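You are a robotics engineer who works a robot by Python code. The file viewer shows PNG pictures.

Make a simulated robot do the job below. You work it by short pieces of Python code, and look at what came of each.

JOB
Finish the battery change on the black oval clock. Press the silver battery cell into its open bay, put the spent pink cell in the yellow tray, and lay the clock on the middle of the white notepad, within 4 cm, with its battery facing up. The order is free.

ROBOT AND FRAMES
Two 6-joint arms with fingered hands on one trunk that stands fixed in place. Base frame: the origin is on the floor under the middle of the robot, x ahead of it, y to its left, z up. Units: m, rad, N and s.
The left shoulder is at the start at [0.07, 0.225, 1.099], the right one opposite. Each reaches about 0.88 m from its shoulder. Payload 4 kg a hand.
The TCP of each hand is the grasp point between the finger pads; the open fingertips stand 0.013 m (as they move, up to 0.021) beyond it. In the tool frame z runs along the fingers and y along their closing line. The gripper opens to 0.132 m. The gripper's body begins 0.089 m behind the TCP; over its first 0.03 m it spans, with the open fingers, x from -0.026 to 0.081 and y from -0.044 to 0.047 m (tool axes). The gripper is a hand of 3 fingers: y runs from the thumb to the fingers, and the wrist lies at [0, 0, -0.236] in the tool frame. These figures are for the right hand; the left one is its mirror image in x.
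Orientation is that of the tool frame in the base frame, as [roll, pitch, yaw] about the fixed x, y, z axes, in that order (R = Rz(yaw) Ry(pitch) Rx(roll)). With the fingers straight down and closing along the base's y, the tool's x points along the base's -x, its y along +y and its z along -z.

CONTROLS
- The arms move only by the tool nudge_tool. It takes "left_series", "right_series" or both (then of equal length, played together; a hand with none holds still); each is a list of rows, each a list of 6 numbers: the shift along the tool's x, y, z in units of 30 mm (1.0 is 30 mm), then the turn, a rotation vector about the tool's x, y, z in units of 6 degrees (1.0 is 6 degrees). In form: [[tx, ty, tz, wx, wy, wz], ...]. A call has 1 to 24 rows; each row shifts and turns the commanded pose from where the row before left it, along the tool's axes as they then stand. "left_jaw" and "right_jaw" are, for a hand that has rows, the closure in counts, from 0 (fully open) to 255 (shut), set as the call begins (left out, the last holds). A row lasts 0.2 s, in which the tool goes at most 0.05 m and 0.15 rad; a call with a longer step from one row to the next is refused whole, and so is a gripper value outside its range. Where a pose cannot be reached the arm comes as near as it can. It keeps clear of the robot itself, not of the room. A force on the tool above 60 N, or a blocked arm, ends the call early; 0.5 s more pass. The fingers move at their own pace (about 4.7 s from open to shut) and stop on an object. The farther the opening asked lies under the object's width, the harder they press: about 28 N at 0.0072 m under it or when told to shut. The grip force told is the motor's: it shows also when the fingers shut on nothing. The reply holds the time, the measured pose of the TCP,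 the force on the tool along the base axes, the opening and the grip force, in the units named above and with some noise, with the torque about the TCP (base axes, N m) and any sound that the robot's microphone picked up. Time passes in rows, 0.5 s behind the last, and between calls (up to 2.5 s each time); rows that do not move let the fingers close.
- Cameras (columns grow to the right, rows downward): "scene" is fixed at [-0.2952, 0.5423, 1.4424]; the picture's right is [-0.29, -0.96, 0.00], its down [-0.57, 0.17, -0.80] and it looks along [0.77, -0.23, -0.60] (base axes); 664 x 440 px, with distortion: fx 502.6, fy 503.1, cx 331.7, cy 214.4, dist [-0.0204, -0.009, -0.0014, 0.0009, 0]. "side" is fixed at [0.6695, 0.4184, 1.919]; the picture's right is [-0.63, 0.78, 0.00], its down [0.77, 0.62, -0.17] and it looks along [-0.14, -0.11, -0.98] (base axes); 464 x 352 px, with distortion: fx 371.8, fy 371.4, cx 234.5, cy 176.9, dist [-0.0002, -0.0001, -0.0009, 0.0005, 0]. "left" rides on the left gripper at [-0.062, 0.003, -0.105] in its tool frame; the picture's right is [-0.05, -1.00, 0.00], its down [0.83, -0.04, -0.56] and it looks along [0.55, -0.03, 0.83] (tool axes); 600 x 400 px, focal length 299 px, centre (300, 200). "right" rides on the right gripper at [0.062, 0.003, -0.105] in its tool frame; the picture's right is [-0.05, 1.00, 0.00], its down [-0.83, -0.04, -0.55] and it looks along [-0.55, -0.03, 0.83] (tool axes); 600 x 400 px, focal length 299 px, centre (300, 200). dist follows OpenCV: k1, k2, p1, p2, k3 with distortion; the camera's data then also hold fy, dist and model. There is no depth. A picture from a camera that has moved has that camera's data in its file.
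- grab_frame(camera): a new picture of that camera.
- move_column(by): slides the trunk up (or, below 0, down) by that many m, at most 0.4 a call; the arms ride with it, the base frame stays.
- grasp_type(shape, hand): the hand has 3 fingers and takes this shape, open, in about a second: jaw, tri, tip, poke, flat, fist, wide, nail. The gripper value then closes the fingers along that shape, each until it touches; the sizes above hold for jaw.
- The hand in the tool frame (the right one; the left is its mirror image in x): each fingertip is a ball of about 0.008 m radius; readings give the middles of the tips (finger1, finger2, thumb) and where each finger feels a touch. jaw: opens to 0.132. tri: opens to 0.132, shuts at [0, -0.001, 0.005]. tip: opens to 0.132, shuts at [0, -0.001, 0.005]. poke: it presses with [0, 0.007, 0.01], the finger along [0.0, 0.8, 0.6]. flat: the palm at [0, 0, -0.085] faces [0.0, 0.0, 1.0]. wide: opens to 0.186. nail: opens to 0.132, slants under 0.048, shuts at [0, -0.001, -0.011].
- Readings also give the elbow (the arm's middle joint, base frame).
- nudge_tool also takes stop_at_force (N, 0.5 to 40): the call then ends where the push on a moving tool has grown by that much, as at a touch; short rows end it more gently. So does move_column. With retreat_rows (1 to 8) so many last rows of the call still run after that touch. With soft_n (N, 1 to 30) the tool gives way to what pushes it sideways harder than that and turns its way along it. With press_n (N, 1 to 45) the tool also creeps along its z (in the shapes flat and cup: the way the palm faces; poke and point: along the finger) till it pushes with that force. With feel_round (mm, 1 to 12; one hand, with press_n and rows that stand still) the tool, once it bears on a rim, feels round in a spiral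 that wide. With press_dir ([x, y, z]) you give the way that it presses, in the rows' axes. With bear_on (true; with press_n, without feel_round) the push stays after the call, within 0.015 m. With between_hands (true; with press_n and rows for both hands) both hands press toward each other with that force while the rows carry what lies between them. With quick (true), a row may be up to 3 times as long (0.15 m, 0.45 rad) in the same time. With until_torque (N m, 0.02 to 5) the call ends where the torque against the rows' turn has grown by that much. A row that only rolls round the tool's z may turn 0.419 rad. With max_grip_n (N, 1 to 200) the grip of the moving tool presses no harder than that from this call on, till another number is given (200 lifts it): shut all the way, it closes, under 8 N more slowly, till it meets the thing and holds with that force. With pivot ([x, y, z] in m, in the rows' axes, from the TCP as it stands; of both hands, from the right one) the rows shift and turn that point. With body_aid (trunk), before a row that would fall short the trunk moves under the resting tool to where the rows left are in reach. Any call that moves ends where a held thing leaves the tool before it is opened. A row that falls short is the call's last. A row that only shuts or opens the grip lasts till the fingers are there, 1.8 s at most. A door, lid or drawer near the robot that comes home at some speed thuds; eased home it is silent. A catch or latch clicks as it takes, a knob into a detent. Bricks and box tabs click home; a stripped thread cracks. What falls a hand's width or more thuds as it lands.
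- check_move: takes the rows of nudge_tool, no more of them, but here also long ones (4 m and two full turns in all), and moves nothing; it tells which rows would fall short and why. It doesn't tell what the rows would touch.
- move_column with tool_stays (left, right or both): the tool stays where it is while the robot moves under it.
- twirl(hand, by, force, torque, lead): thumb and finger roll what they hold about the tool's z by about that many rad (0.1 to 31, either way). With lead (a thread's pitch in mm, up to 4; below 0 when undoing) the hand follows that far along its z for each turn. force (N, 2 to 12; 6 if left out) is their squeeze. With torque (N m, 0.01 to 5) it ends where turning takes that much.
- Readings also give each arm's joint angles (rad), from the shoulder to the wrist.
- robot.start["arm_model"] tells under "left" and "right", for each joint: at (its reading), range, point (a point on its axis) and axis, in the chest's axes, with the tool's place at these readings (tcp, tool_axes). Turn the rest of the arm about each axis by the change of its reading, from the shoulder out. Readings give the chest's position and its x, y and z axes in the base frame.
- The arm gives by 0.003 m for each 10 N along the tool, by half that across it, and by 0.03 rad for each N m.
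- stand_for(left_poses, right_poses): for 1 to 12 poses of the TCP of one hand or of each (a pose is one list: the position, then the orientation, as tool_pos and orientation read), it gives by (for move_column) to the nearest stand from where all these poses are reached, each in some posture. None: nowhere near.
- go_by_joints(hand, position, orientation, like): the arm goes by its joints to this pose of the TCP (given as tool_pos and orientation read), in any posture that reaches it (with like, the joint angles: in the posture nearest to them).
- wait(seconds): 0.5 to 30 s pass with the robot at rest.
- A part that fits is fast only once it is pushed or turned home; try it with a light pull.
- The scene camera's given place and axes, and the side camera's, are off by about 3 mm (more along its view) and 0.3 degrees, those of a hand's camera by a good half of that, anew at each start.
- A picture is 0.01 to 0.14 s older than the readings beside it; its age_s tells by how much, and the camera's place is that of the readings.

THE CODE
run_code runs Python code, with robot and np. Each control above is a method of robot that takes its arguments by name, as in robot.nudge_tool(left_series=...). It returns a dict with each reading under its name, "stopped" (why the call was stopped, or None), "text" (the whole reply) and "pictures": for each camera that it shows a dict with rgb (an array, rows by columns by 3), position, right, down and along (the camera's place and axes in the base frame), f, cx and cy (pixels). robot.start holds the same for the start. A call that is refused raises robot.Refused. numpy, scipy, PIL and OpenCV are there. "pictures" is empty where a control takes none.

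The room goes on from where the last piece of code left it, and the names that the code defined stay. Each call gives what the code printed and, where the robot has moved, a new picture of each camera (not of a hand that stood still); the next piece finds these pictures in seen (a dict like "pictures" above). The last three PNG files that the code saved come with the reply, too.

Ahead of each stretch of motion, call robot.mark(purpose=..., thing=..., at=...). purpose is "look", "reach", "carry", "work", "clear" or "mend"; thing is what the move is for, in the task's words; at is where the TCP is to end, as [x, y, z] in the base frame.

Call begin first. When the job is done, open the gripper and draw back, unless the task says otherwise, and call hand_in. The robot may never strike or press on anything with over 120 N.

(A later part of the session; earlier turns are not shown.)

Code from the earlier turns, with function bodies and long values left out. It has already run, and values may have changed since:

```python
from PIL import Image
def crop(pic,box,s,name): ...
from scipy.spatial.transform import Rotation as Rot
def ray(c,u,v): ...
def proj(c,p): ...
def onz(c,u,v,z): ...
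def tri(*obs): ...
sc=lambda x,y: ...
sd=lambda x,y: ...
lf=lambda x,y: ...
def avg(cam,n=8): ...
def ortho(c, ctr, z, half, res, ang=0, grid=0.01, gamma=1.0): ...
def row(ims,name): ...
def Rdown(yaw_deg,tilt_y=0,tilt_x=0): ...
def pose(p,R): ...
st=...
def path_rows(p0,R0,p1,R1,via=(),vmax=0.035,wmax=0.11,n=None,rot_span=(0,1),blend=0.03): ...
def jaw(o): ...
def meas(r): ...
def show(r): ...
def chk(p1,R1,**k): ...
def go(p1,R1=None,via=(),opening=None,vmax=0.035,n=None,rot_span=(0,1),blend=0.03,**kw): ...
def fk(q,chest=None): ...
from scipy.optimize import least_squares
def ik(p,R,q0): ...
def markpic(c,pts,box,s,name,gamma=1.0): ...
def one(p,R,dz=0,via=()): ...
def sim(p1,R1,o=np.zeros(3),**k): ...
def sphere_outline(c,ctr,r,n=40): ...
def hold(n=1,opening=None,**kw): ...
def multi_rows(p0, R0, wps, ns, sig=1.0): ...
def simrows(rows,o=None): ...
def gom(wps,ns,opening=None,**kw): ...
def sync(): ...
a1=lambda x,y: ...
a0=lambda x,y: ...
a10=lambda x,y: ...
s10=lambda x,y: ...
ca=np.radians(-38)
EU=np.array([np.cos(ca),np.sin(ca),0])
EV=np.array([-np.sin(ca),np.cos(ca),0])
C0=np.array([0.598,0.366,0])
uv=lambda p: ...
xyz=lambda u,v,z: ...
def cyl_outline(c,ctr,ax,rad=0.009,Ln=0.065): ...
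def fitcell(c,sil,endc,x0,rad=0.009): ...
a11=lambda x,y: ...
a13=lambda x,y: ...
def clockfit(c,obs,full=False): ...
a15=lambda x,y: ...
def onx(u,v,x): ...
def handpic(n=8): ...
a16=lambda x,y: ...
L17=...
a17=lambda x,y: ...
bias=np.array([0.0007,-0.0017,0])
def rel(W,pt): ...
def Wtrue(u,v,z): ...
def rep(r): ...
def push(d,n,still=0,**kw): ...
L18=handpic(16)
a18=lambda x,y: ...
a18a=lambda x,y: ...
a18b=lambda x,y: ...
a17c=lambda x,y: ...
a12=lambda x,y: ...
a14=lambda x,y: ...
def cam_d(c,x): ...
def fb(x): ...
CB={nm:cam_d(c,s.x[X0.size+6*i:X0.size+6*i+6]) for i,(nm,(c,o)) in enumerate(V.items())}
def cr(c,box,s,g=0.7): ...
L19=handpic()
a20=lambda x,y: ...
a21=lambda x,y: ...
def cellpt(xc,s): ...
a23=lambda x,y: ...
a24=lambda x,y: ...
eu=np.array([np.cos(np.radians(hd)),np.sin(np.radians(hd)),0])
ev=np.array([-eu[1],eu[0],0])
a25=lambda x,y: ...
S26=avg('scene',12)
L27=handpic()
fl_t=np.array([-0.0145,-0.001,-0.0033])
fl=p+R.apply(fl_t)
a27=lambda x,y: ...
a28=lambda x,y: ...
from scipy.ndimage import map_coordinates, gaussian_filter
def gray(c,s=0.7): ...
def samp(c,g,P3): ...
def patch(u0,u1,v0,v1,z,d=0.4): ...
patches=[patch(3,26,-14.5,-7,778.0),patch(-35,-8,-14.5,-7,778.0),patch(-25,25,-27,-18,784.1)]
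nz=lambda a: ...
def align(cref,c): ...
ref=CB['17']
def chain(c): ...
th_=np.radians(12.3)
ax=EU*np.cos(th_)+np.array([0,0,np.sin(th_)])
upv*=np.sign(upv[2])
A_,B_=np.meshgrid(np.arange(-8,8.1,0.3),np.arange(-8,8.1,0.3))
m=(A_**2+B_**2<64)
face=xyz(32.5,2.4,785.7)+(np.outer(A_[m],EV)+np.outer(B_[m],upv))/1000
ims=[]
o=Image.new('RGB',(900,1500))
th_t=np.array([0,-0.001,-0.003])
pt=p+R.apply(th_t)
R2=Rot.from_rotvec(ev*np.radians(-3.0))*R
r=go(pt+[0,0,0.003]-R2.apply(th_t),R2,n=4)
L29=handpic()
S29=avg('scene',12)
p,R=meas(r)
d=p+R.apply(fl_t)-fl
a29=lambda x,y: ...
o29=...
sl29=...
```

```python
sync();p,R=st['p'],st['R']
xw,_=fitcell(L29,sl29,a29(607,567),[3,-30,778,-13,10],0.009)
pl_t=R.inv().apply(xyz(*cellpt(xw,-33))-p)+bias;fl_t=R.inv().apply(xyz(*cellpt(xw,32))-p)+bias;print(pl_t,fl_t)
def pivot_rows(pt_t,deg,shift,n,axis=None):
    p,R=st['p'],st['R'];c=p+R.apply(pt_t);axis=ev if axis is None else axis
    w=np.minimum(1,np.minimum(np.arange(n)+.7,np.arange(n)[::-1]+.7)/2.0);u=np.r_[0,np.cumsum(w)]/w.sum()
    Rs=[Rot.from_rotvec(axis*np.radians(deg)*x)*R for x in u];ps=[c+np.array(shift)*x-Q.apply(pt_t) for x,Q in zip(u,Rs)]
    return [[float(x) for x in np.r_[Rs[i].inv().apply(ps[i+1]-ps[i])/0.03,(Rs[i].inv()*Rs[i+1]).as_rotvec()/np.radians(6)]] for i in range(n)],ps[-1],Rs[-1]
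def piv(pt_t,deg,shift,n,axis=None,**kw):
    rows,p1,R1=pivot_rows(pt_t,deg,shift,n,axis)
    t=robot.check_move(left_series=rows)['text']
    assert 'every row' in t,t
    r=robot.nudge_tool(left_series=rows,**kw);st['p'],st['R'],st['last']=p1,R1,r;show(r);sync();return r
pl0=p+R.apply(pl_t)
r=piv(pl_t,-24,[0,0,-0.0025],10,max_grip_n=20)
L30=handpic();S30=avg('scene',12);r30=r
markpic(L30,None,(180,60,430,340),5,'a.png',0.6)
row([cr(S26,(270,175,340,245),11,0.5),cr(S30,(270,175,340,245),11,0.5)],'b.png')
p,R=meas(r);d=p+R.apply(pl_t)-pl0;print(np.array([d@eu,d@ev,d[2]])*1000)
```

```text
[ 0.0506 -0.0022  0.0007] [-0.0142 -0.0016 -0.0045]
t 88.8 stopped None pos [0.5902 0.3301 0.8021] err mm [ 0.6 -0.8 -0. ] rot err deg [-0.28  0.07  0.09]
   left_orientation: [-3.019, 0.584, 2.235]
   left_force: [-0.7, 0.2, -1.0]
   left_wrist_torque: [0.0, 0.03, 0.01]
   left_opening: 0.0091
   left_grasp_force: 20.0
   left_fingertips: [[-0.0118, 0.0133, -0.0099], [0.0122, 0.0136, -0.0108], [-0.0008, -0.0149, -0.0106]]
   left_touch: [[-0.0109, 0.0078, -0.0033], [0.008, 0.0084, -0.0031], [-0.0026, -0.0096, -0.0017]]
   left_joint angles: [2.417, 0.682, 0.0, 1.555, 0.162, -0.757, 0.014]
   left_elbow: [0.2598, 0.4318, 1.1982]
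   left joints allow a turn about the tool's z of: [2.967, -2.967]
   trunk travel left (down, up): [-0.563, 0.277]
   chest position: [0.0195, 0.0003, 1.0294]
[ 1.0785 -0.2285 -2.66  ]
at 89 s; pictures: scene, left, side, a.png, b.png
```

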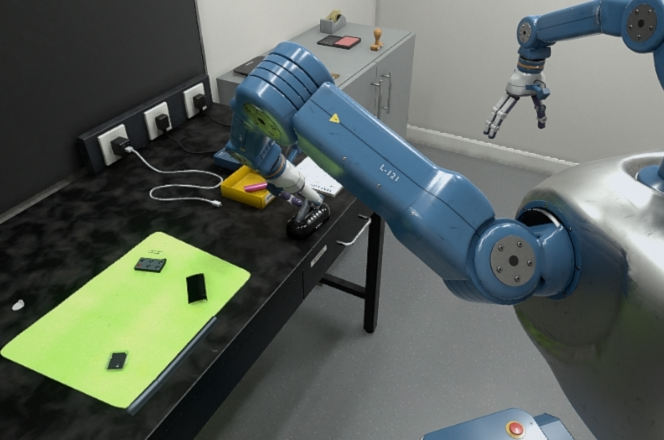

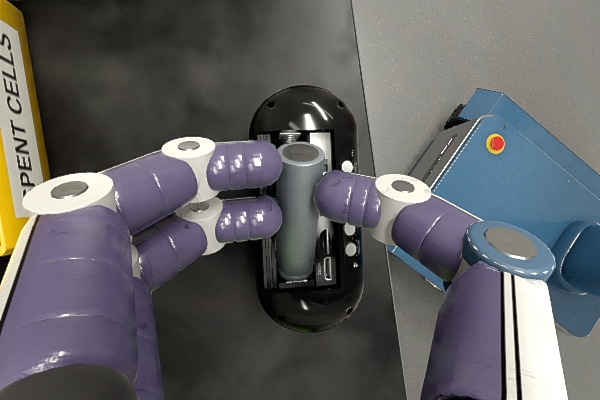

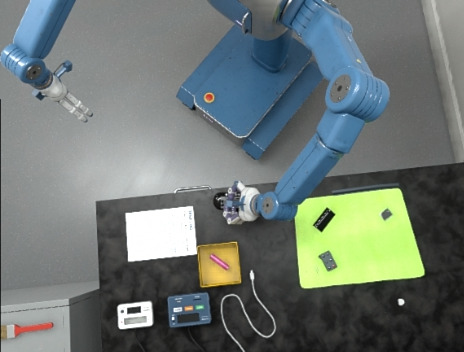

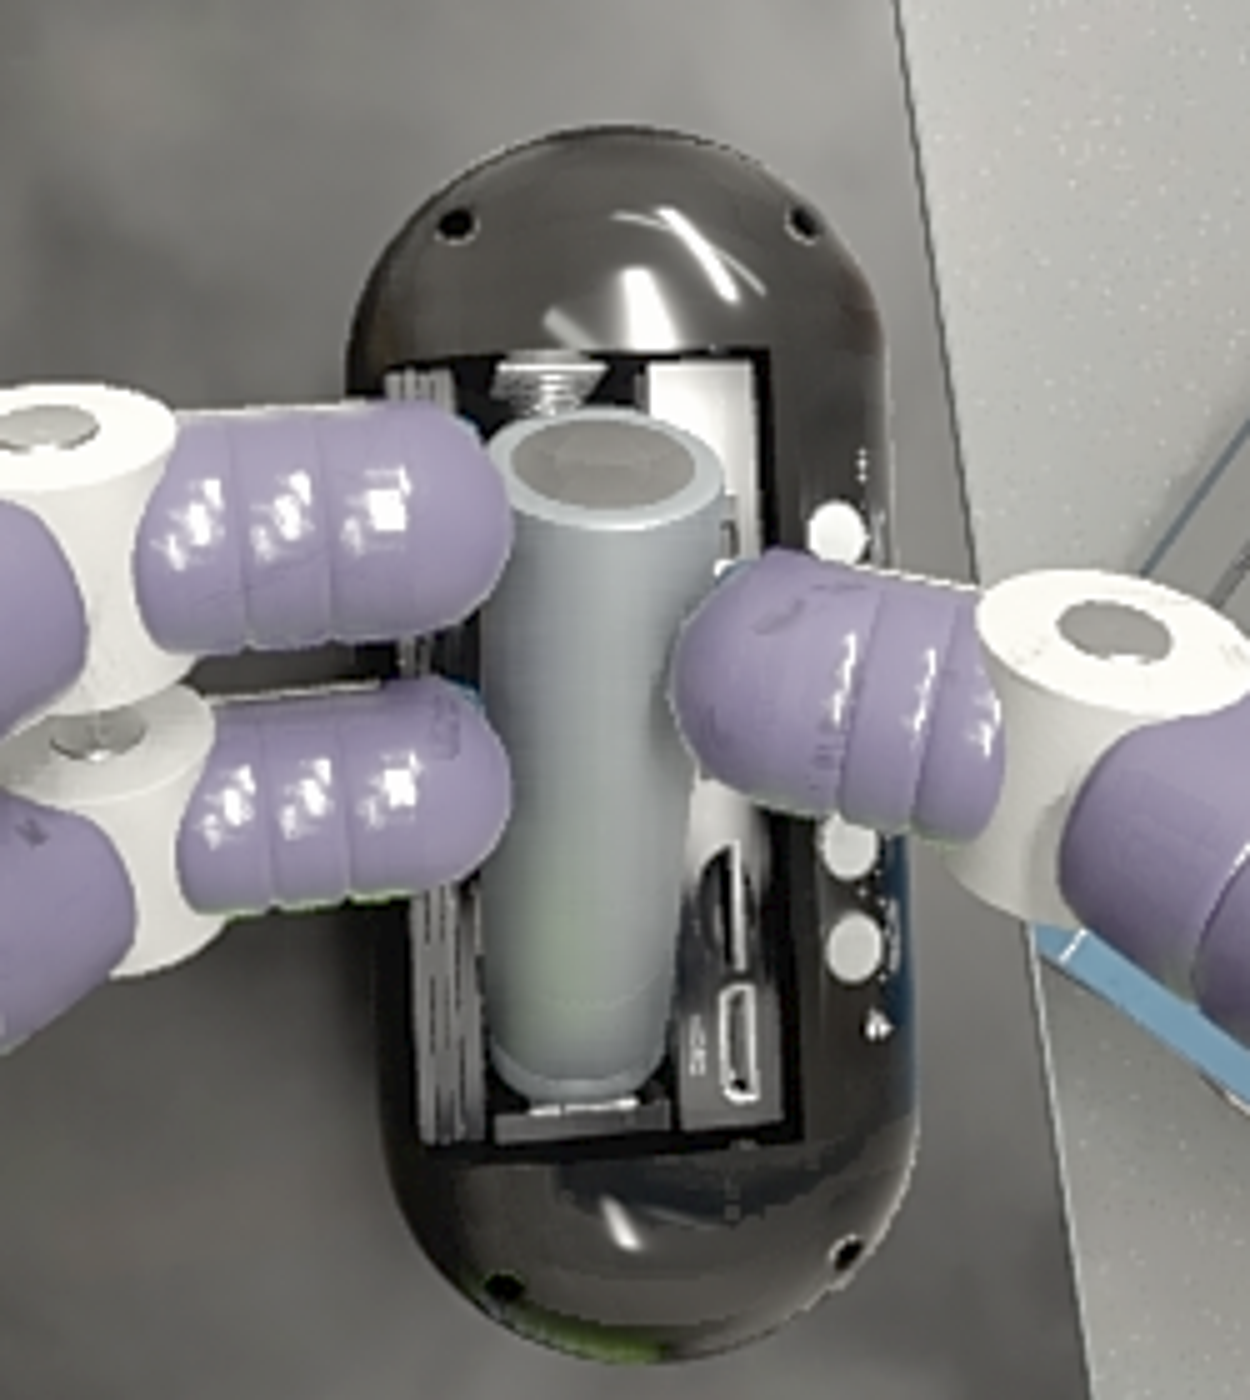

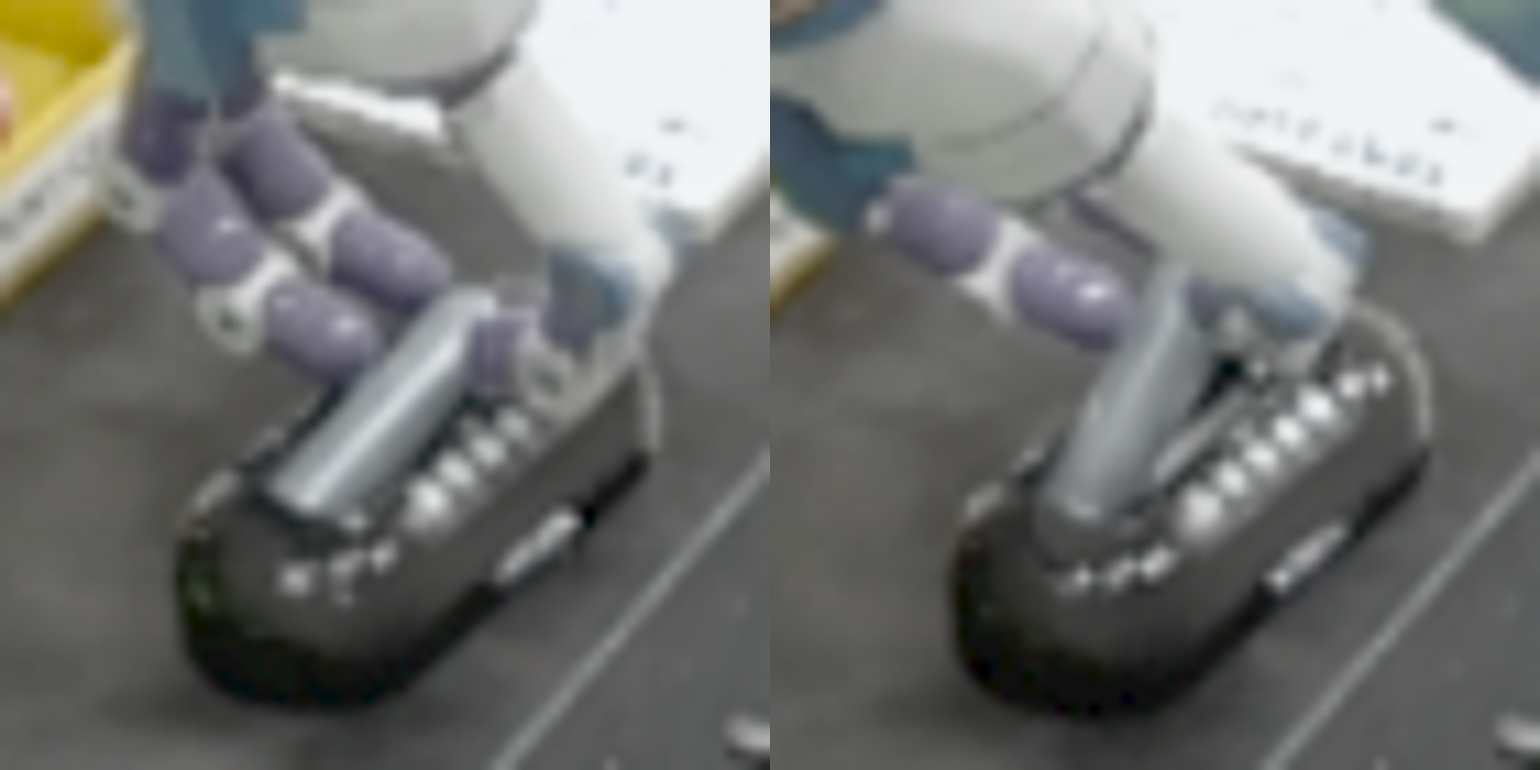

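```python
a30=lambda x,y:(L30,180+x/5-.5,60+y/5-.5)
o30={'b1':a30(836,534),'b5':a30(854,946),'usb2':a30(740,1043),'scrL':a30(456,222),'scrR':a30(806,221),'corner':a30(802,1138),'ledgeEnd':a30(680,1131),'outL':a30(421,1143),'wallL':a30(497,1114),'wallR':a30(668,1102)}
sl30=[a30(*q) for q in [(482,650),(485,900),(489,1040),(512,1086),(575,1106),(638,1089),(670,1040),(688,850),(725,478),(603,408)]]
for full in (True,False):
    Cc,Wc,xx=clockfit(L30,o30,full);xc,_=fitcell(Cc,sl30,a30(603,463),[0,3,792,0,45],0.009);print(xc,_,cellpt(xc,-32).round(1),cellpt(xc,32).round(1))
r=piv(pl_t,2,eu*0.002+[0,0,0.006],4)
L31=handpic();S31=avg('scene',12);r31=r
markpic(L31,None,(180,60,430,340),5,'a.png',0.6)
row([cr(S30,(270,175,340,245),11,0.5),cr(S31,(270,175,340,245),11,0.5)],'b.png')
p,R=meas(r);d=p+R.apply(pl_t)-pl0;print(np.array([d@eu,d@ev,d[2]])*1000)
```

```text
clock du,dv,yaw,dz,roll,pitch [  2.75 -33.61 -13.49   1.06  -0.92   0.96] res 0.76
[ -3.57   2.96 792.98   0.4   45.58  64.02] 0.41 [-28.6   2.8 773.1] [ 21.5   3.1 812.9]
clock du,dv,yaw,dz,roll,pitch [  2.83 -33.43 -13.35   1.05] res 0.92
[ -3.22   3.23 792.93   1.07  44.24  64.05] 0.39 [-28.5   2.8 773.4] [ 22.1   3.7 812.5]
t 89.7 stopped None pos [0.5916 0.3286 0.8047] err mm [-0.4  0.8 -1.9] rot err deg [-0.09 -0.16  0.14]
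   left_orientation: [-3.02, 0.552, 2.237]
   left_force: [-0.3, 0.6, -1.8]
   left_wrist_torque: [0.0, 0.0, -0.01]
   left_opening: 0.0091
   left_grasp_force: 19.8
   left_fingertips: [[-0.0119, 0.013, -0.0111], [0.0122, 0.0136, -0.0108], [-0.0008, -0.0149, -0.0106]]
   left_touch: [[-0.012, 0.0083, -0.0026], [0.0078, 0.0081, -0.0025], [-0.0028, -0.0103, -0.0018]]
   left_joint angles: [2.419, 0.651, 0.0, 1.546, 0.147, -0.766, 0.054]
   left_elbow: [0.2642, 0.4182, 1.1989]
   left joints allow a turn about the tool's z of: [2.967, -2.967]
   trunk travel left (down, up): [-0.563, 0.277]
   chest position: [0.0197, 0.0004, 1.0293]
[ 2.2463 -0.1472  1.2943]
at 90 s; pictures: scene, left, side, a.png, b.png
```

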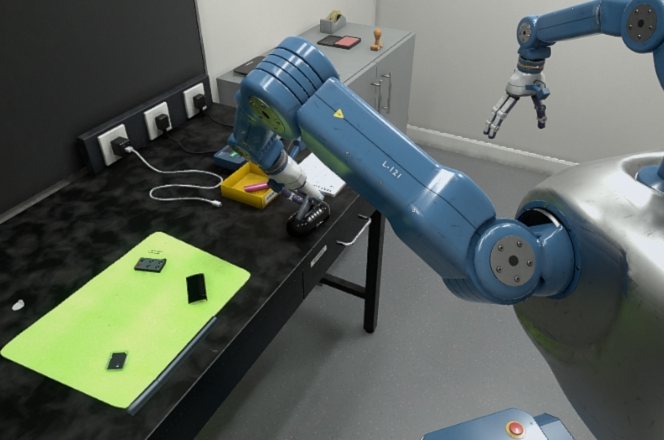

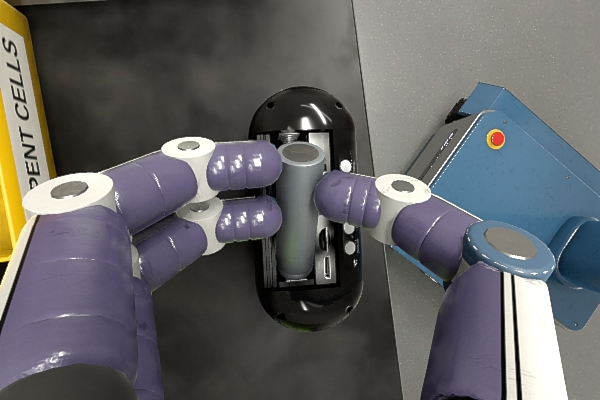

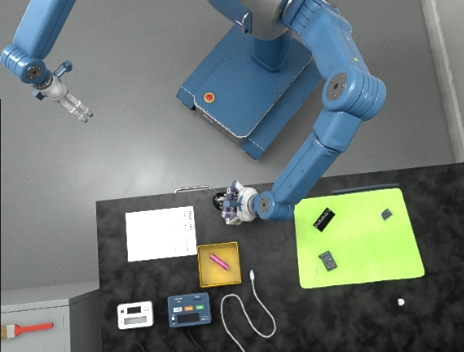

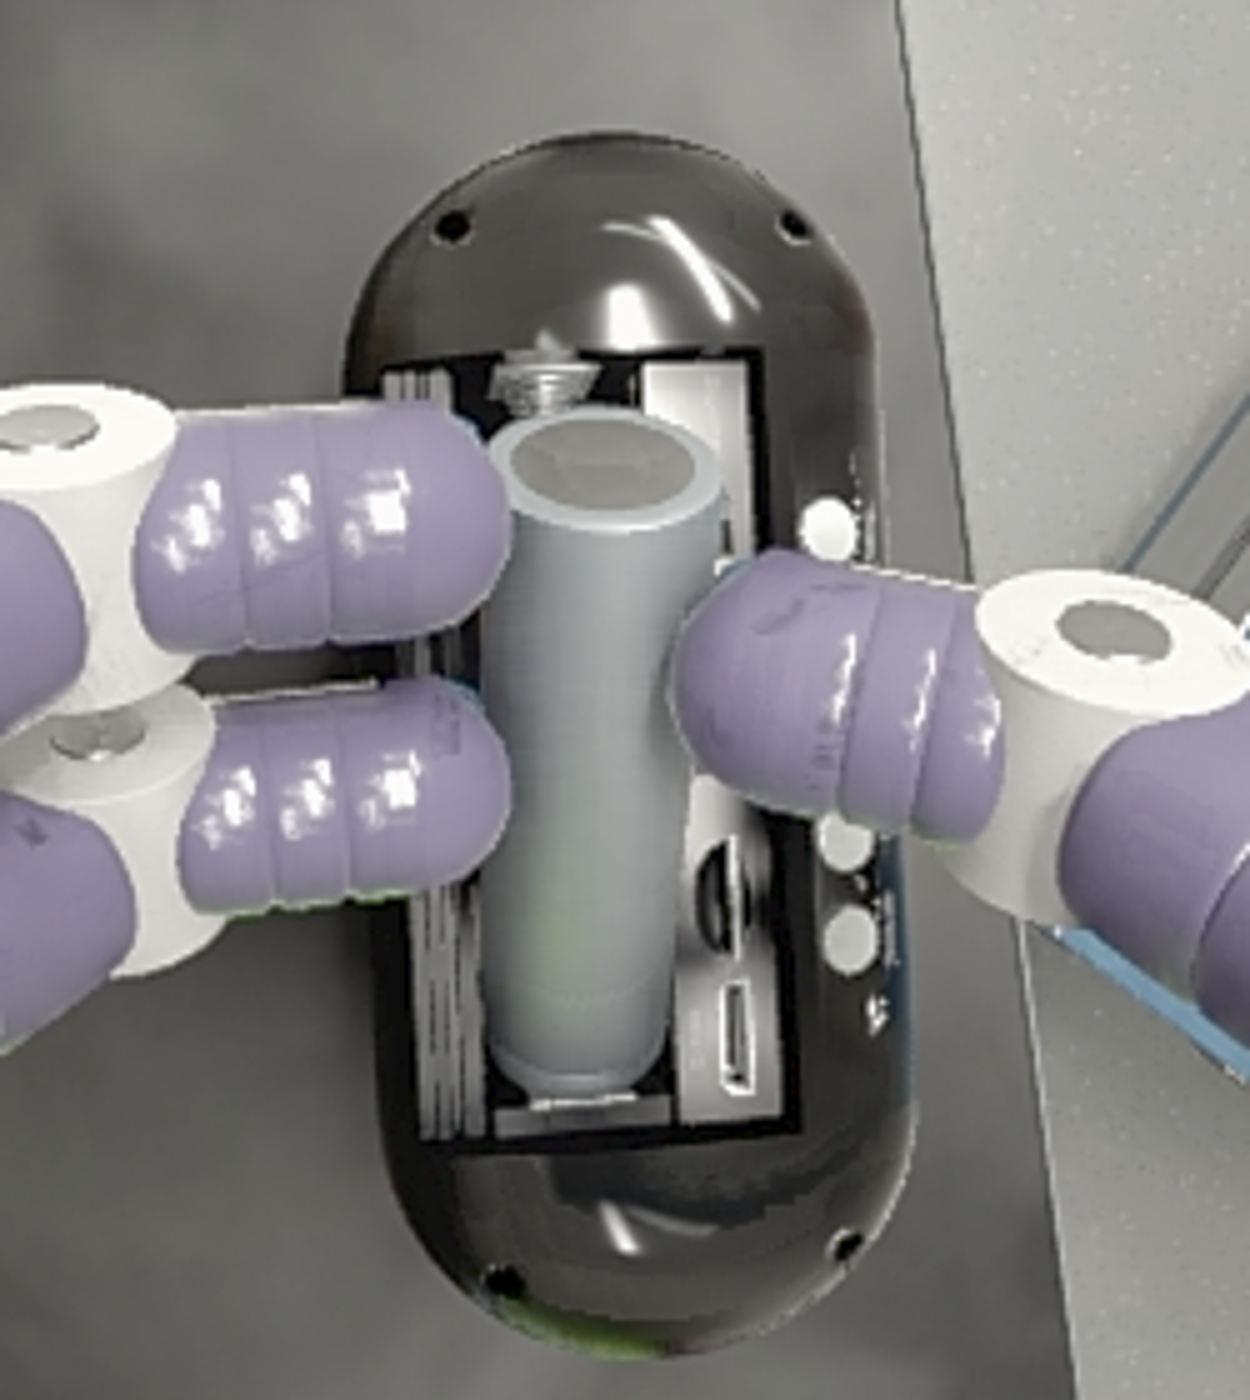

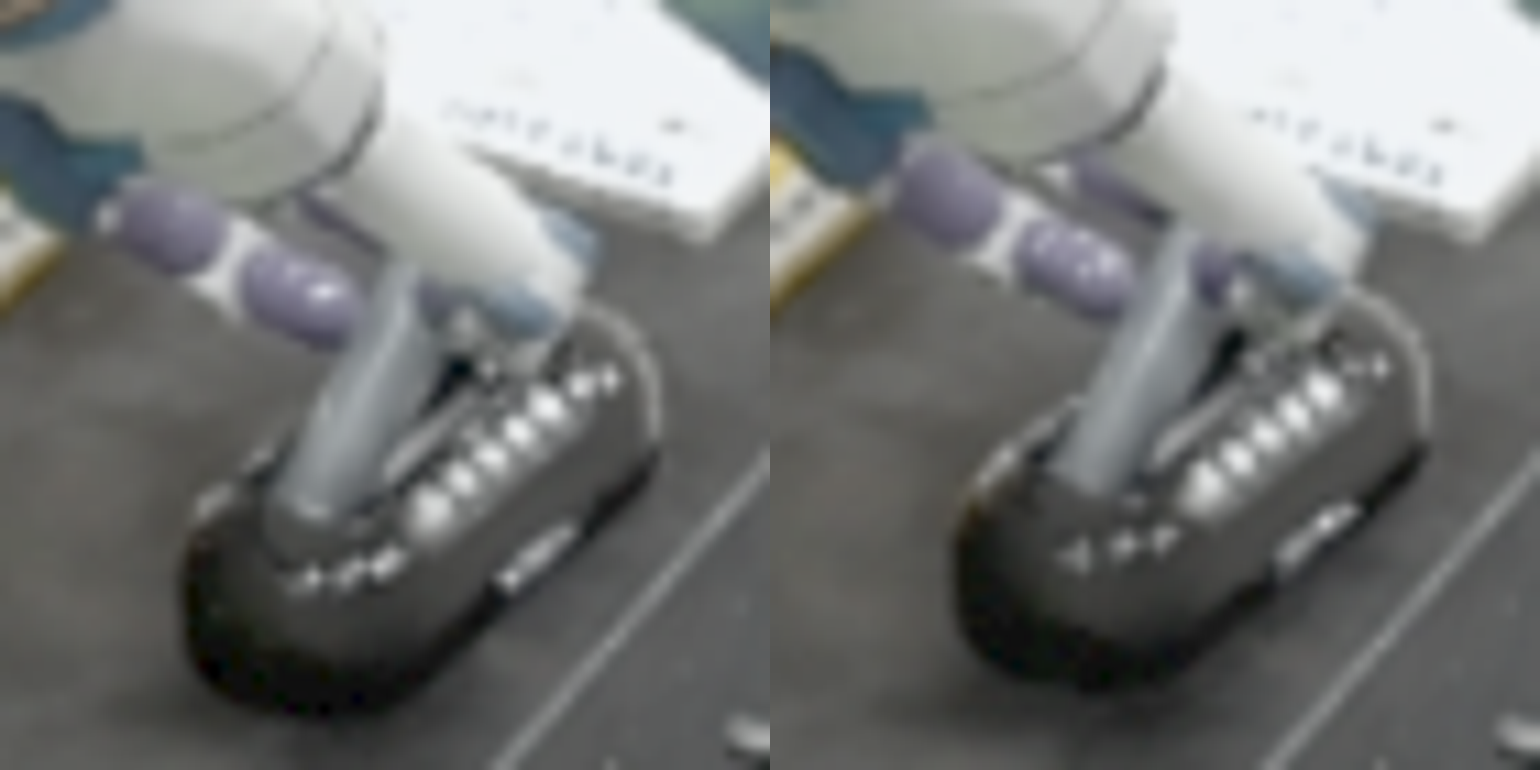

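```python
a31=lambda x,y:(L31,180+x/5-.5,60+y/5-.5)
sync();p,R=st['p'],st['R']
xw,_=fitcell(L31,sl30,a31(603,463),[3,-30,795,-13,42],0.009);print(xw,_)
pl_n=R.inv().apply(xyz(*cellpt(xw,-33))-p)+bias;fl_n=R.inv().apply(xyz(*cellpt(xw,32))-p)+bias;print(pl_n,fl_n)
pl_t=(pl_t+pl_n)/2;fl_t=(fl_t+fl_n)/2
a_t=(pl_t-fl_t)/np.linalg.norm(pl_t-fl_t);B_t=fl_t+a_t*0.030
def cpitch(R): return float(np.degrees(np.arcsin(-R.apply(a_t)[2])))
def cstate():
    p,R=meas(st['last']);o=pl0*[1,1,0]
    f=lambda q:(np.array([(q-o)@eu,(q-o)@ev,q[2]])*1000).round(1)
    print('plus',f(p+R.apply(pl_t)),'B',f(p+R.apply(B_t)),'flat',f(p+R.apply(fl_t)),'pitch',round(cpitch(R),1),'roll',round(float(np.degrees(np.arcsin(-R.apply([0,1,0])[2]))),1))
cstate()
z_pl=(p+R.apply(pl_t))[2]
r=piv(pl_t,cpitch(R)-14.0,[0,0,0.7742-z_pl],9,max_grip_n=26);cstate()
z_B=(st['p']+st['R'].apply(B_t))[2]
r=piv(B_t,cpitch(st['R'])-12.0,[0,0,0.7775-z_B],3);cstate()
L32=handpic();S32=avg('scene',12);r32=r
markpic(L32,None,(180,40,430,320),5,'a.png',0.6)
row([cr(S26,(270,175,340,245),11,0.5),cr(S32,(270,175,340,245),11,0.5)],'b.png')
```

```text
[  3.17 -29.71 797.06 -12.4   42.33  64.04] 0.39
[ 0.0506 -0.0023  0.001 ] [-0.0142 -0.0014 -0.0039]
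plus [  2.3  -0.2 777.7] B [ 30.6   0.3 798.2] flat [ 54.9   0.8 815.9] pitch 36.0 roll 5.9
t 91.9 stopped None pos [0.5979 0.3232 0.7844] err mm [1.9 0.1 1.2] rot err deg [ 0.07 -0.01 -0.11]
   left_orientation: [-3.018, 0.167, 2.236]
   left_force: [-0.3, 0.6, -0.2]
   left_wrist_torque: [0.0, -0.02, -0.01]
   left_opening: 0.0079
   left_grasp_force: 26.0
   left_fingertips: [[-0.0125, 0.0141, -0.0093], [0.0125, 0.0131, -0.0106], [-0.0008, -0.0149, -0.0106]]
   left_touch: [[-0.0126, 0.0081, -0.0027], [0.0081, 0.008, -0.002], [-0.0024, -0.0093, -0.0019]]
   left_joint angles: [2.3, 0.372, 0.0, 1.408, -0.051, -0.894, 0.407]
   left_elbow: [0.3173, 0.339, 1.2058]
   left joints allow a turn about the tool's z of: [3.316, -2.618]
   trunk travel left (down, up): [-0.563, 0.277]
   chest position: [0.0195, 0.0005, 1.0293]
plus [  3.4   1.5 775.4] B [ 37.4   1.9 783.9] flat [ 66.5   2.3 791.1] pitch 14.0 roll 7.0
t 92.9 stopped None pos [0.5984 0.325  0.7816] err mm [0.5 1.8 4.1] rot err deg [-0.21 -0.11 -0.18]
   left_orientation: [-3.017, 0.137, 2.233]
   left_force: [1.2, -1.3, 8.8]
   left_wrist_torque: [-0.03, -0.01, -0.03]
   left_opening: 0.0075
   left_grasp_force: 25.8
   left_fingertips: [[-0.0125, 0.0141, -0.0093], [0.0125, 0.0131, -0.0106], [-0.0008, -0.0149, -0.0106]]
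   left_touch: [[-0.0107, 0.0076, -0.0019], [0.0073, 0.0069, -0.0031], [-0.0005, -0.0089, -0.0024]]
   left_joint angles: [2.279, 0.354, 0.0, 1.384, -0.063, -0.911, 0.426]
   left_elbow: [0.3198, 0.337, 1.2056]
   left joints allow a turn about the tool's z of: [3.316, -2.443]
   trunk travel left (down, up): [-0.563, 0.277]
   chest position: [0.0181, -0.0004, 1.0288]
plus [  2.1   3.1 774.1] B [ 36.3   3.5 781.5] flat [ 65.6   3.8 787.9] pitch 12.2 roll 7.1
at 93 s; pictures: scene, left, side, a.png, b.png
```

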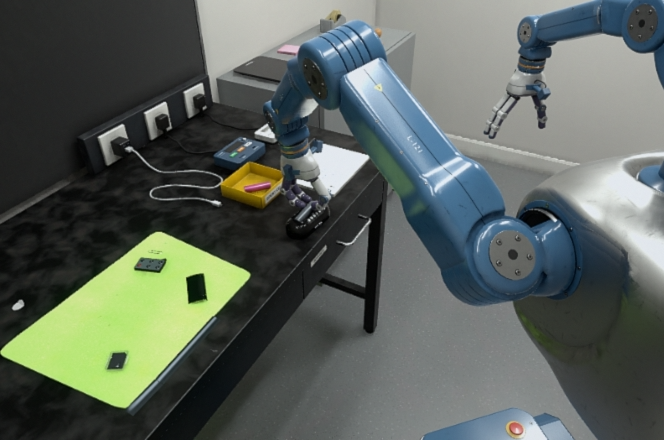

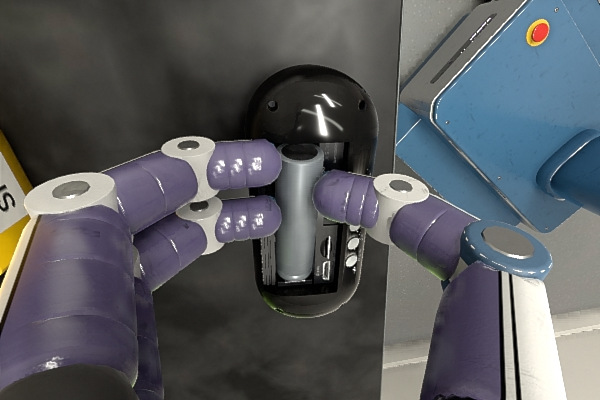

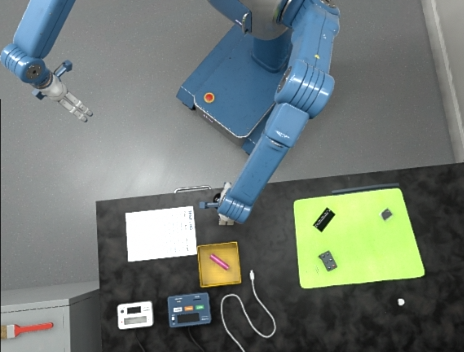

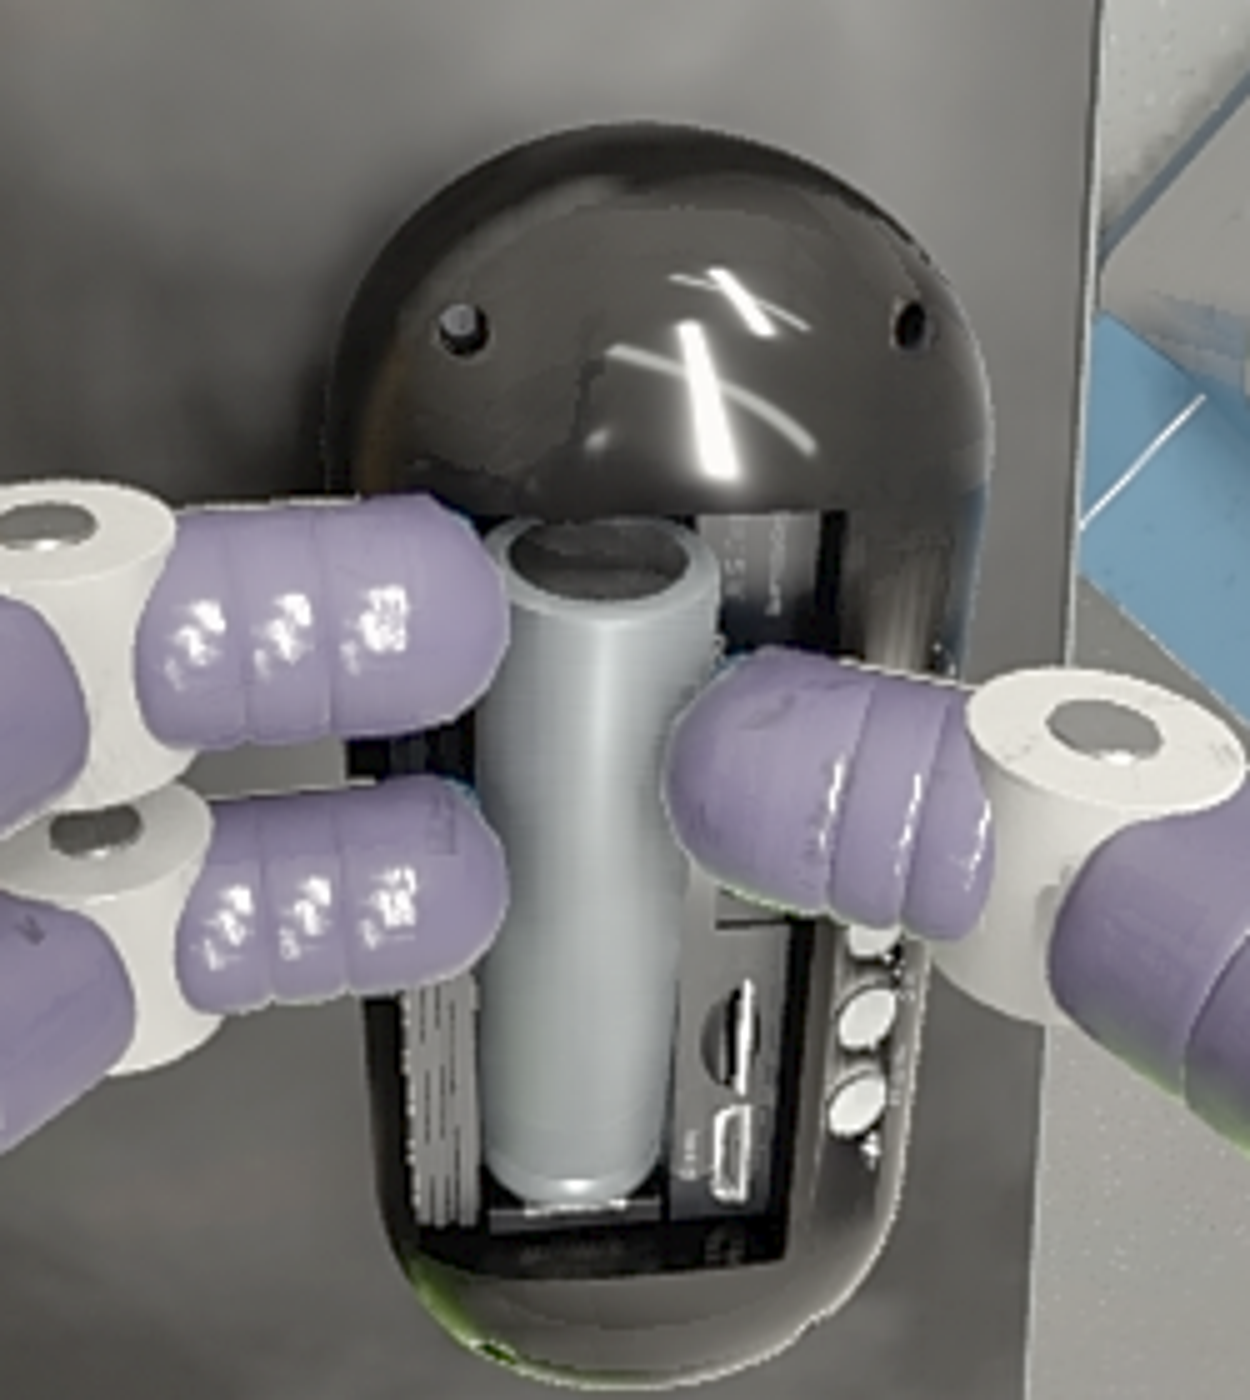

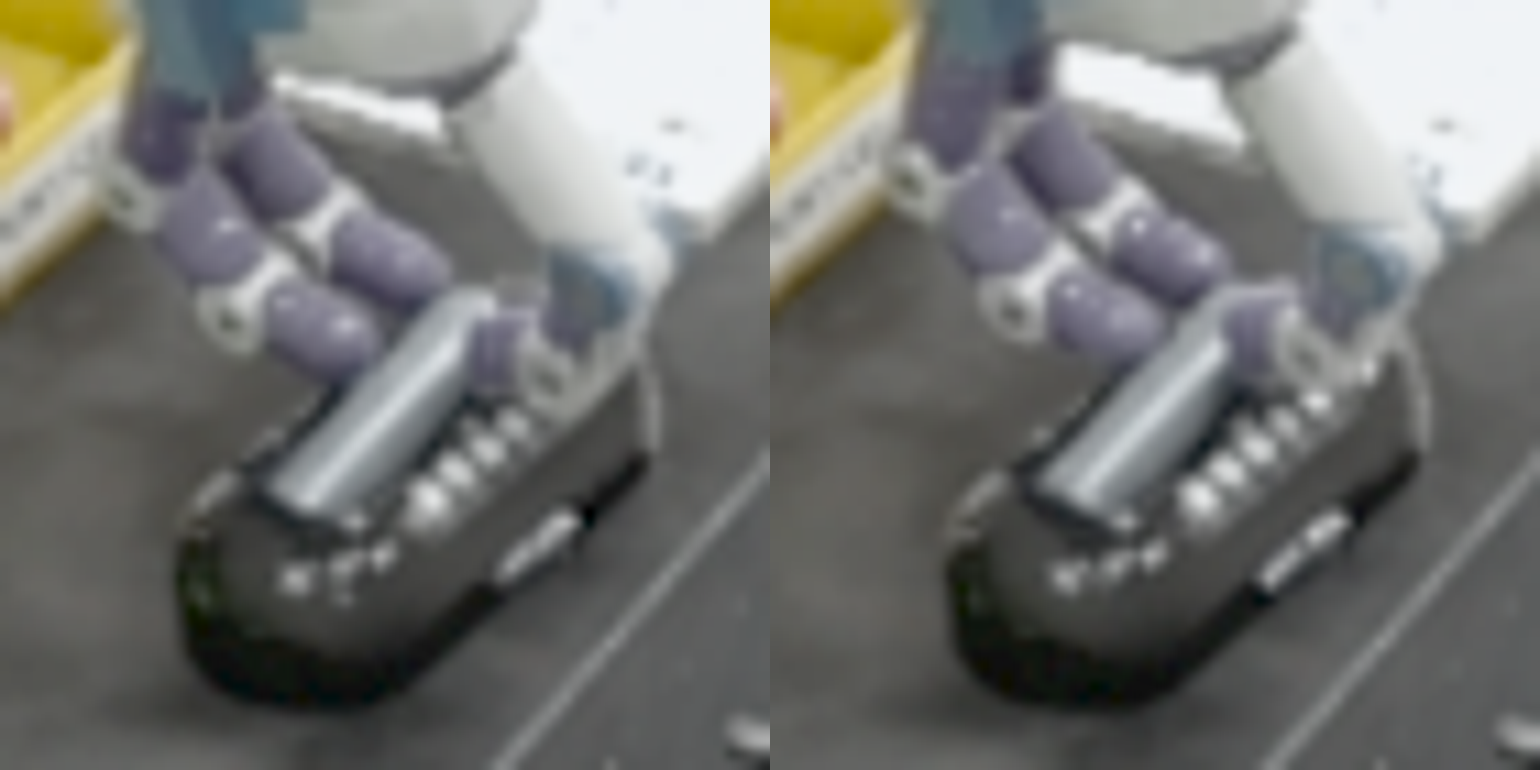

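```python
def cellpath(seq):
    # seq: (du,dv,dzB,dzPlus [mm], droll deg) from the present pose
    sync();p,R=st['p'],st['R'];B0=p+R.apply(B_t);th0=np.radians(cpitch(R));ps=[p];Rs=[R]
    for du,dv,dzB,dzP,dr in seq:
        th=np.arcsin(np.sin(th0)+(dzB-dzP)/35.)
        Q=Rot.from_rotvec(-ev*(th-th0))*R*Rot.from_rotvec(a_t*np.radians(dr))
        Rs.append(Q);ps.append(B0+(eu*du+ev*dv+np.array([0,0,dzB]))/1000-Q.apply(B_t))
    return [[float(x) for x in np.r_[Rs[i].inv().apply(ps[i+1]-ps[i])/0.03,(Rs[i].inv()*Rs[i+1]).as_rotvec()/np.radians(6)]] for i in range(len(seq))],ps[-1],Rs[-1]
def cellgo(seq,still=0,**kw):
    rows,p1,R1=cellpath(seq);t=robot.check_move(left_series=rows)['text'];assert 'every row' in t,t
    r=robot.nudge_tool(left_series=rows+[[0.]*6]*still,**kw);st['p'],st['R'],st['last']=p1,R1,r;show(r);sync();cstate();return r
def zB(tx):
    t=np.radians(tx)
    return max(781.5,779+(15.6*np.sin(t)-2*np.cos(t) if tx<20 else 3.46/np.cos(t-np.radians(20))+18.5*np.tan(t-np.radians(20))))
txs=[9,13,17,21,25,28.5,31]
seq=[(0,0,zB(t)-781.5+0.7*min(1,(t-7)/8),9*np.radians(max(0,t-15))+0.7*min(1,(t-7)/8),t-7) for t in txs];print(np.round(seq,1))
r=cellgo(seq)
L33=handpic();S33=avg('scene',12);r33=r
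markpic(L33,None,(180,40,430,320),5,'a.png',0.6)
row([cr(S32,(270,175,340,245),11,0.5),cr(S33,(270,175,340,245),11,0.5)],'b.png')
```

```text
[[ 0.   0.   0.2  0.2  2. ]
 [ 0.   0.   0.5  0.5  6. ]
 [ 0.   0.   0.8  1.  10. ]
 [ 0.   0.   2.   1.6 14. ]
 [ 0.   0.   3.3  2.3 18. ]
 [ 0.   0.   4.5  2.8 21.5]
 [ 0.   0.   5.3  3.2 24. ]]
t 94.7 stopped None pos [0.5959 0.3236 0.7844] err mm [-1.4 -0.5 -3.3] rot err deg [0.3  0.59 0.28]
   left_orientation: [-2.601, 0.204, 2.209]
   left_force: [-0.5, -0.5, 1.5]
   left_wrist_torque: [0.01, -0.01, 0.03]
   left_opening: 0.0074
   left_grasp_force: 25.9
   left_fingertips: [[-0.0114, 0.0139, -0.0114], [0.0121, 0.0121, -0.0109], [0.0001, -0.0155, -0.0105]]
   left_touch: [[-0.0107, 0.0067, -0.0033], [0.0094, 0.0078, -0.0037], [-0.0015, -0.0092, -0.0016]]
   left_joint angles: [1.922, 0.365, 0.0, 0.77, 0.216, -1.581, 0.211]
   left_elbow: [0.3642, 0.3397, 1.1029]
   left joints allow a turn about the tool's z of: [3.142, -2.793]
   trunk travel left (down, up): [-0.563, 0.277]
   chest position: [0.0208, -0.0011, 1.0296]
plus [  2.    1.5 774.6] B [ 35.8   2.  783.7] flat [ 64.7   2.5 791.6] pitch 15.2 roll 30.3
at 95 s; pictures: scene, left, side, a.png, b.png
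```

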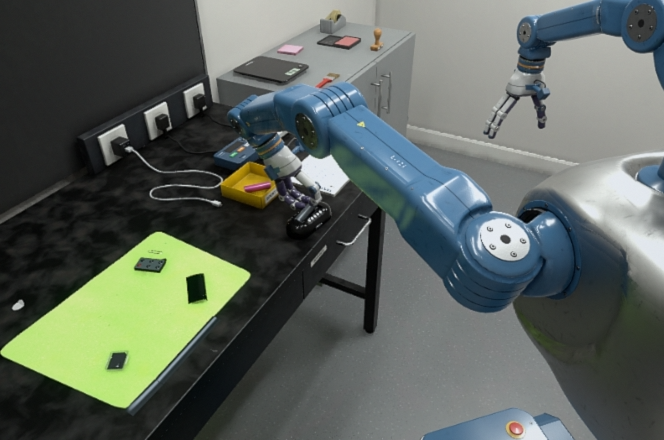

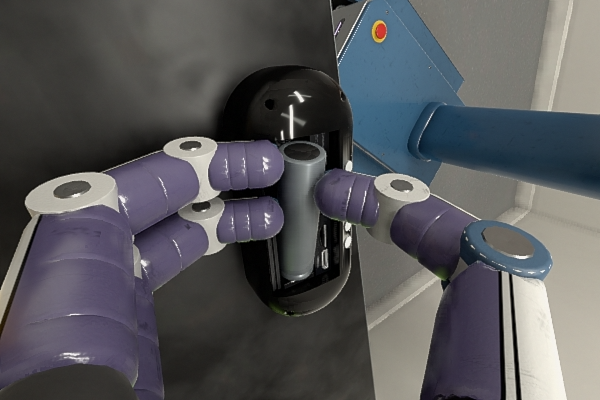

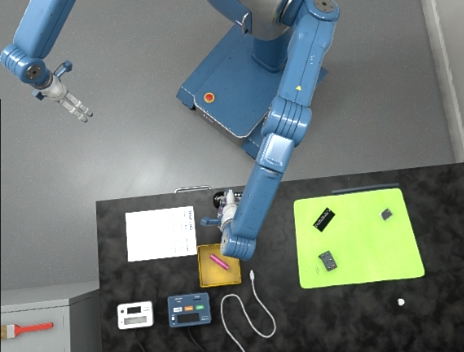

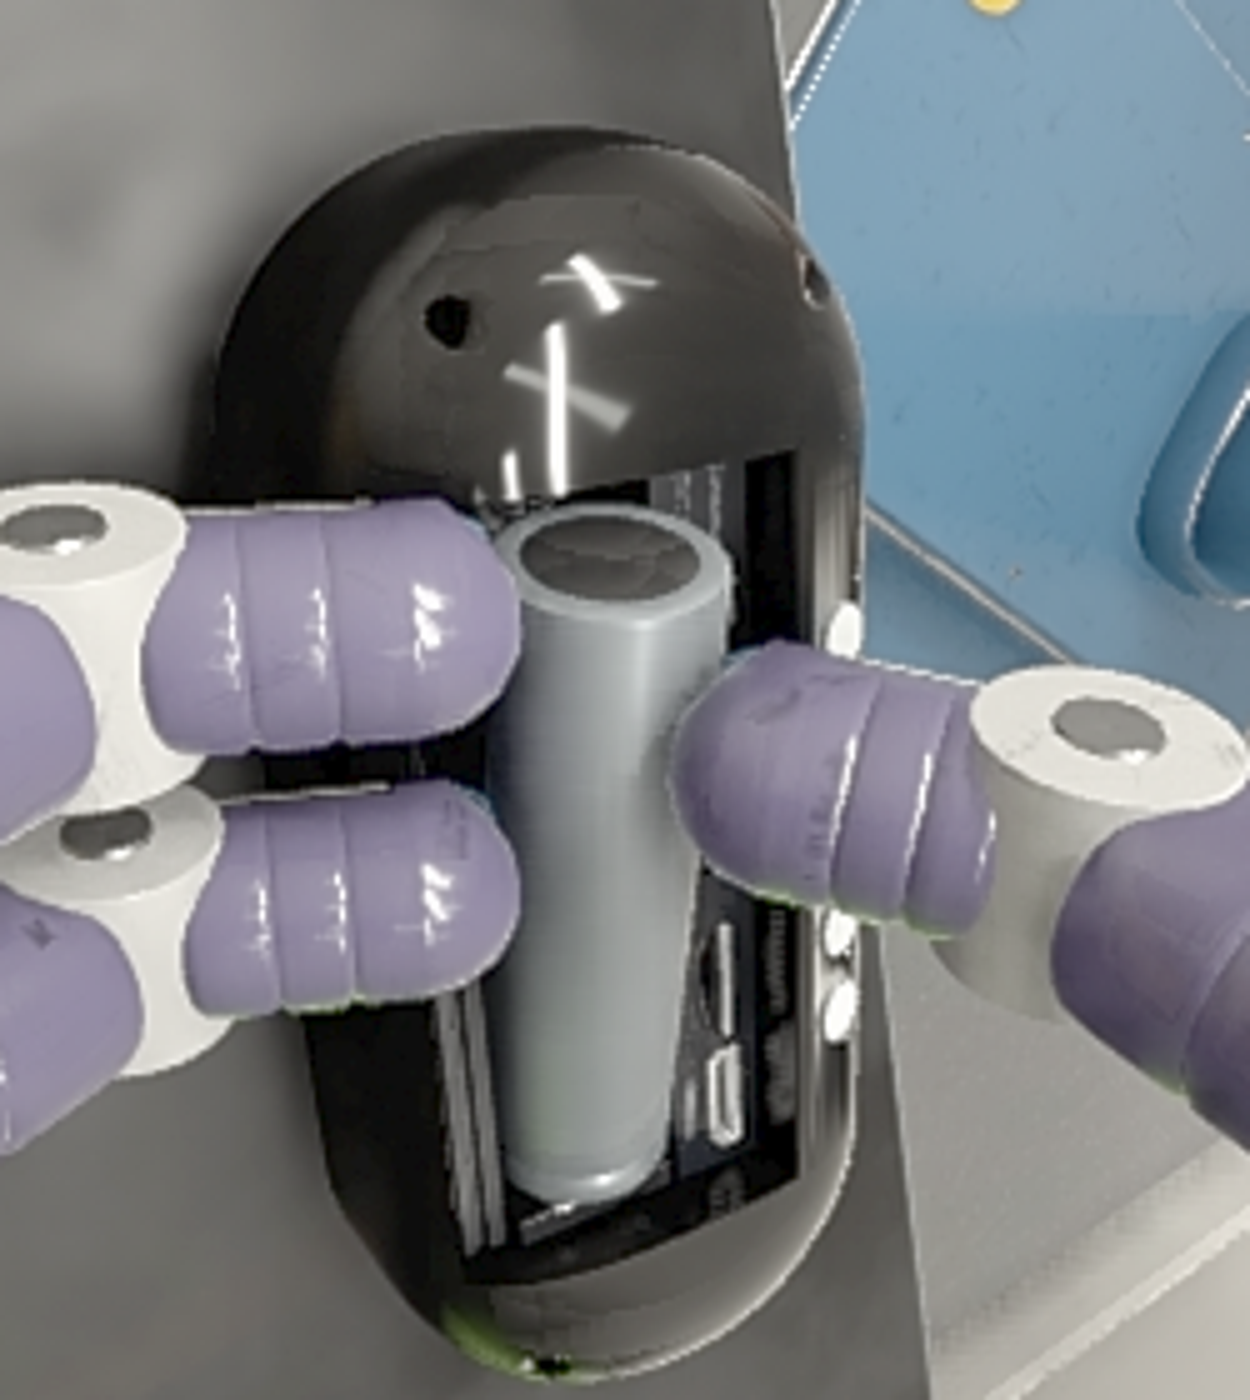

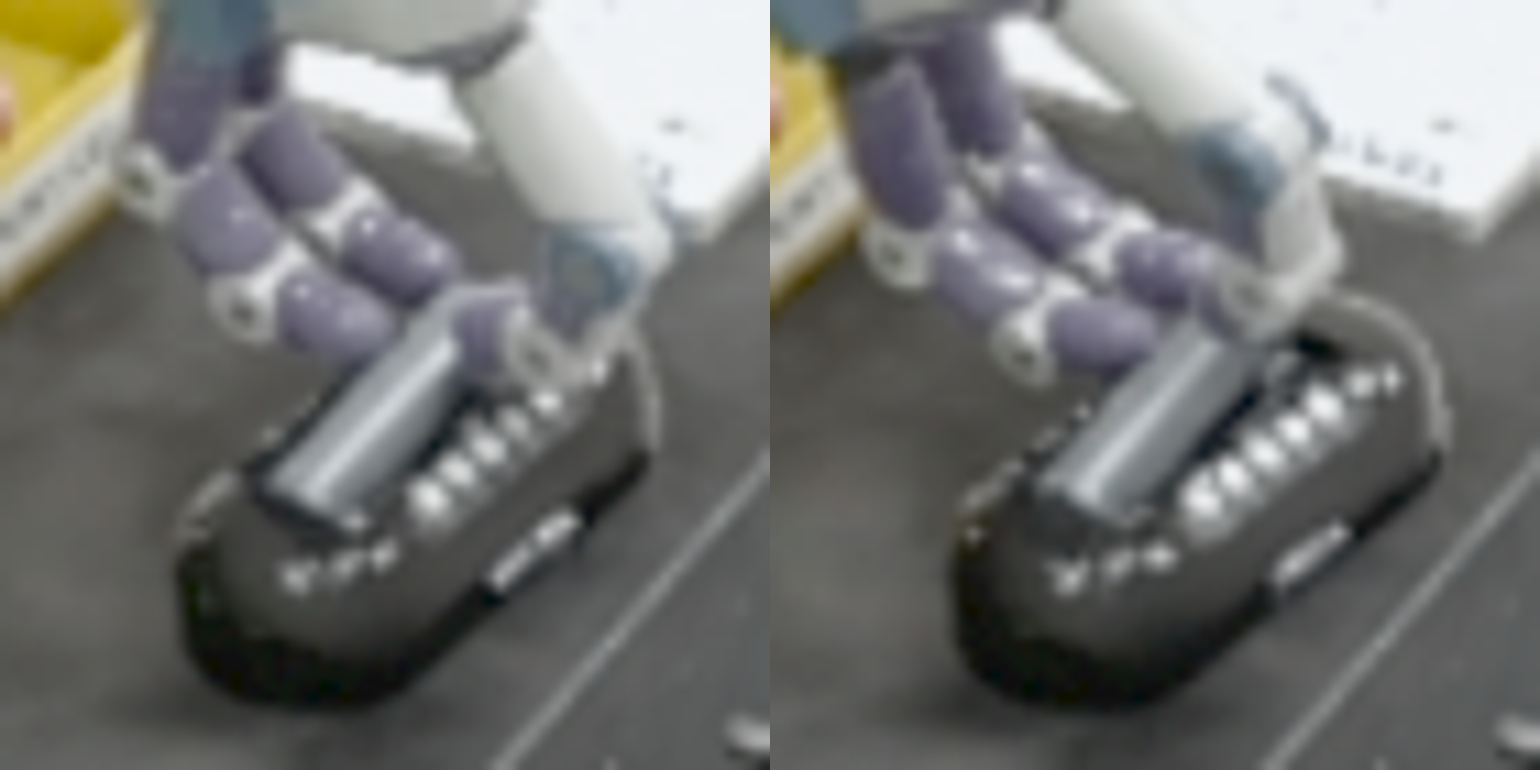

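```python
seq=[(0,0,-1.5,-1.2,0),(0,0,-2.5,-1.2,0),(0,0,-2.5,0,0),(0,0,-2.5,1.2,0),(0,0,-2.5,2.0,0)]
r=cellgo(seq)
L34=handpic();S34=avg('scene',12);r34=r
markpic(L34,None,(180,40,430,320),5,'a.png',0.6)
row([cr(S33,(270,175,340,245),11,0.5),cr(S34,(270,175,340,245),11,0.5)],'b.png')
```

```text
t 96.0 stopped None pos [0.5964 0.3239 0.7816] err mm [0.5 0.3 1.8] rot err deg [-0.43 -0.3  -0.27]
   left_orientation: [-2.596, 0.082, 2.205]
   left_force: [-1.2, -1.7, 5.5]
   left_wrist_torque: [0.03, -0.05, -0.06]
   left_opening: 0.0065
   left_grasp_force: 26.2
   left_fingertips: [[-0.0128, 0.013, -0.0096], [0.0121, 0.0121, -0.0109], [0.0001, -0.0155, -0.0105]]
   left_touch: [[-0.0121, 0.0071, -0.0021], [0.0081, 0.0075, -0.0038], [-0.003, -0.0096, -0.0013]]
   left_joint angles: [1.859, 0.318, 0.0, 0.66, 0.164, -1.66, 0.3]
   left_elbow: [0.3712, 0.3261, 1.0903]
   left joints allow a turn about the tool's z of: [3.316, -2.618]
   trunk travel left (down, up): [-0.563, 0.277]
   chest position: [0.0203, -0.0016, 1.0297]
plus [  1.2   2.3 777.9] B [ 35.9   2.7 782.9] flat [ 65.6   3.  787.1] pitch 8.2 roll 31.1
at 96 s; pictures: scene, left, side, a.png, b.png
```

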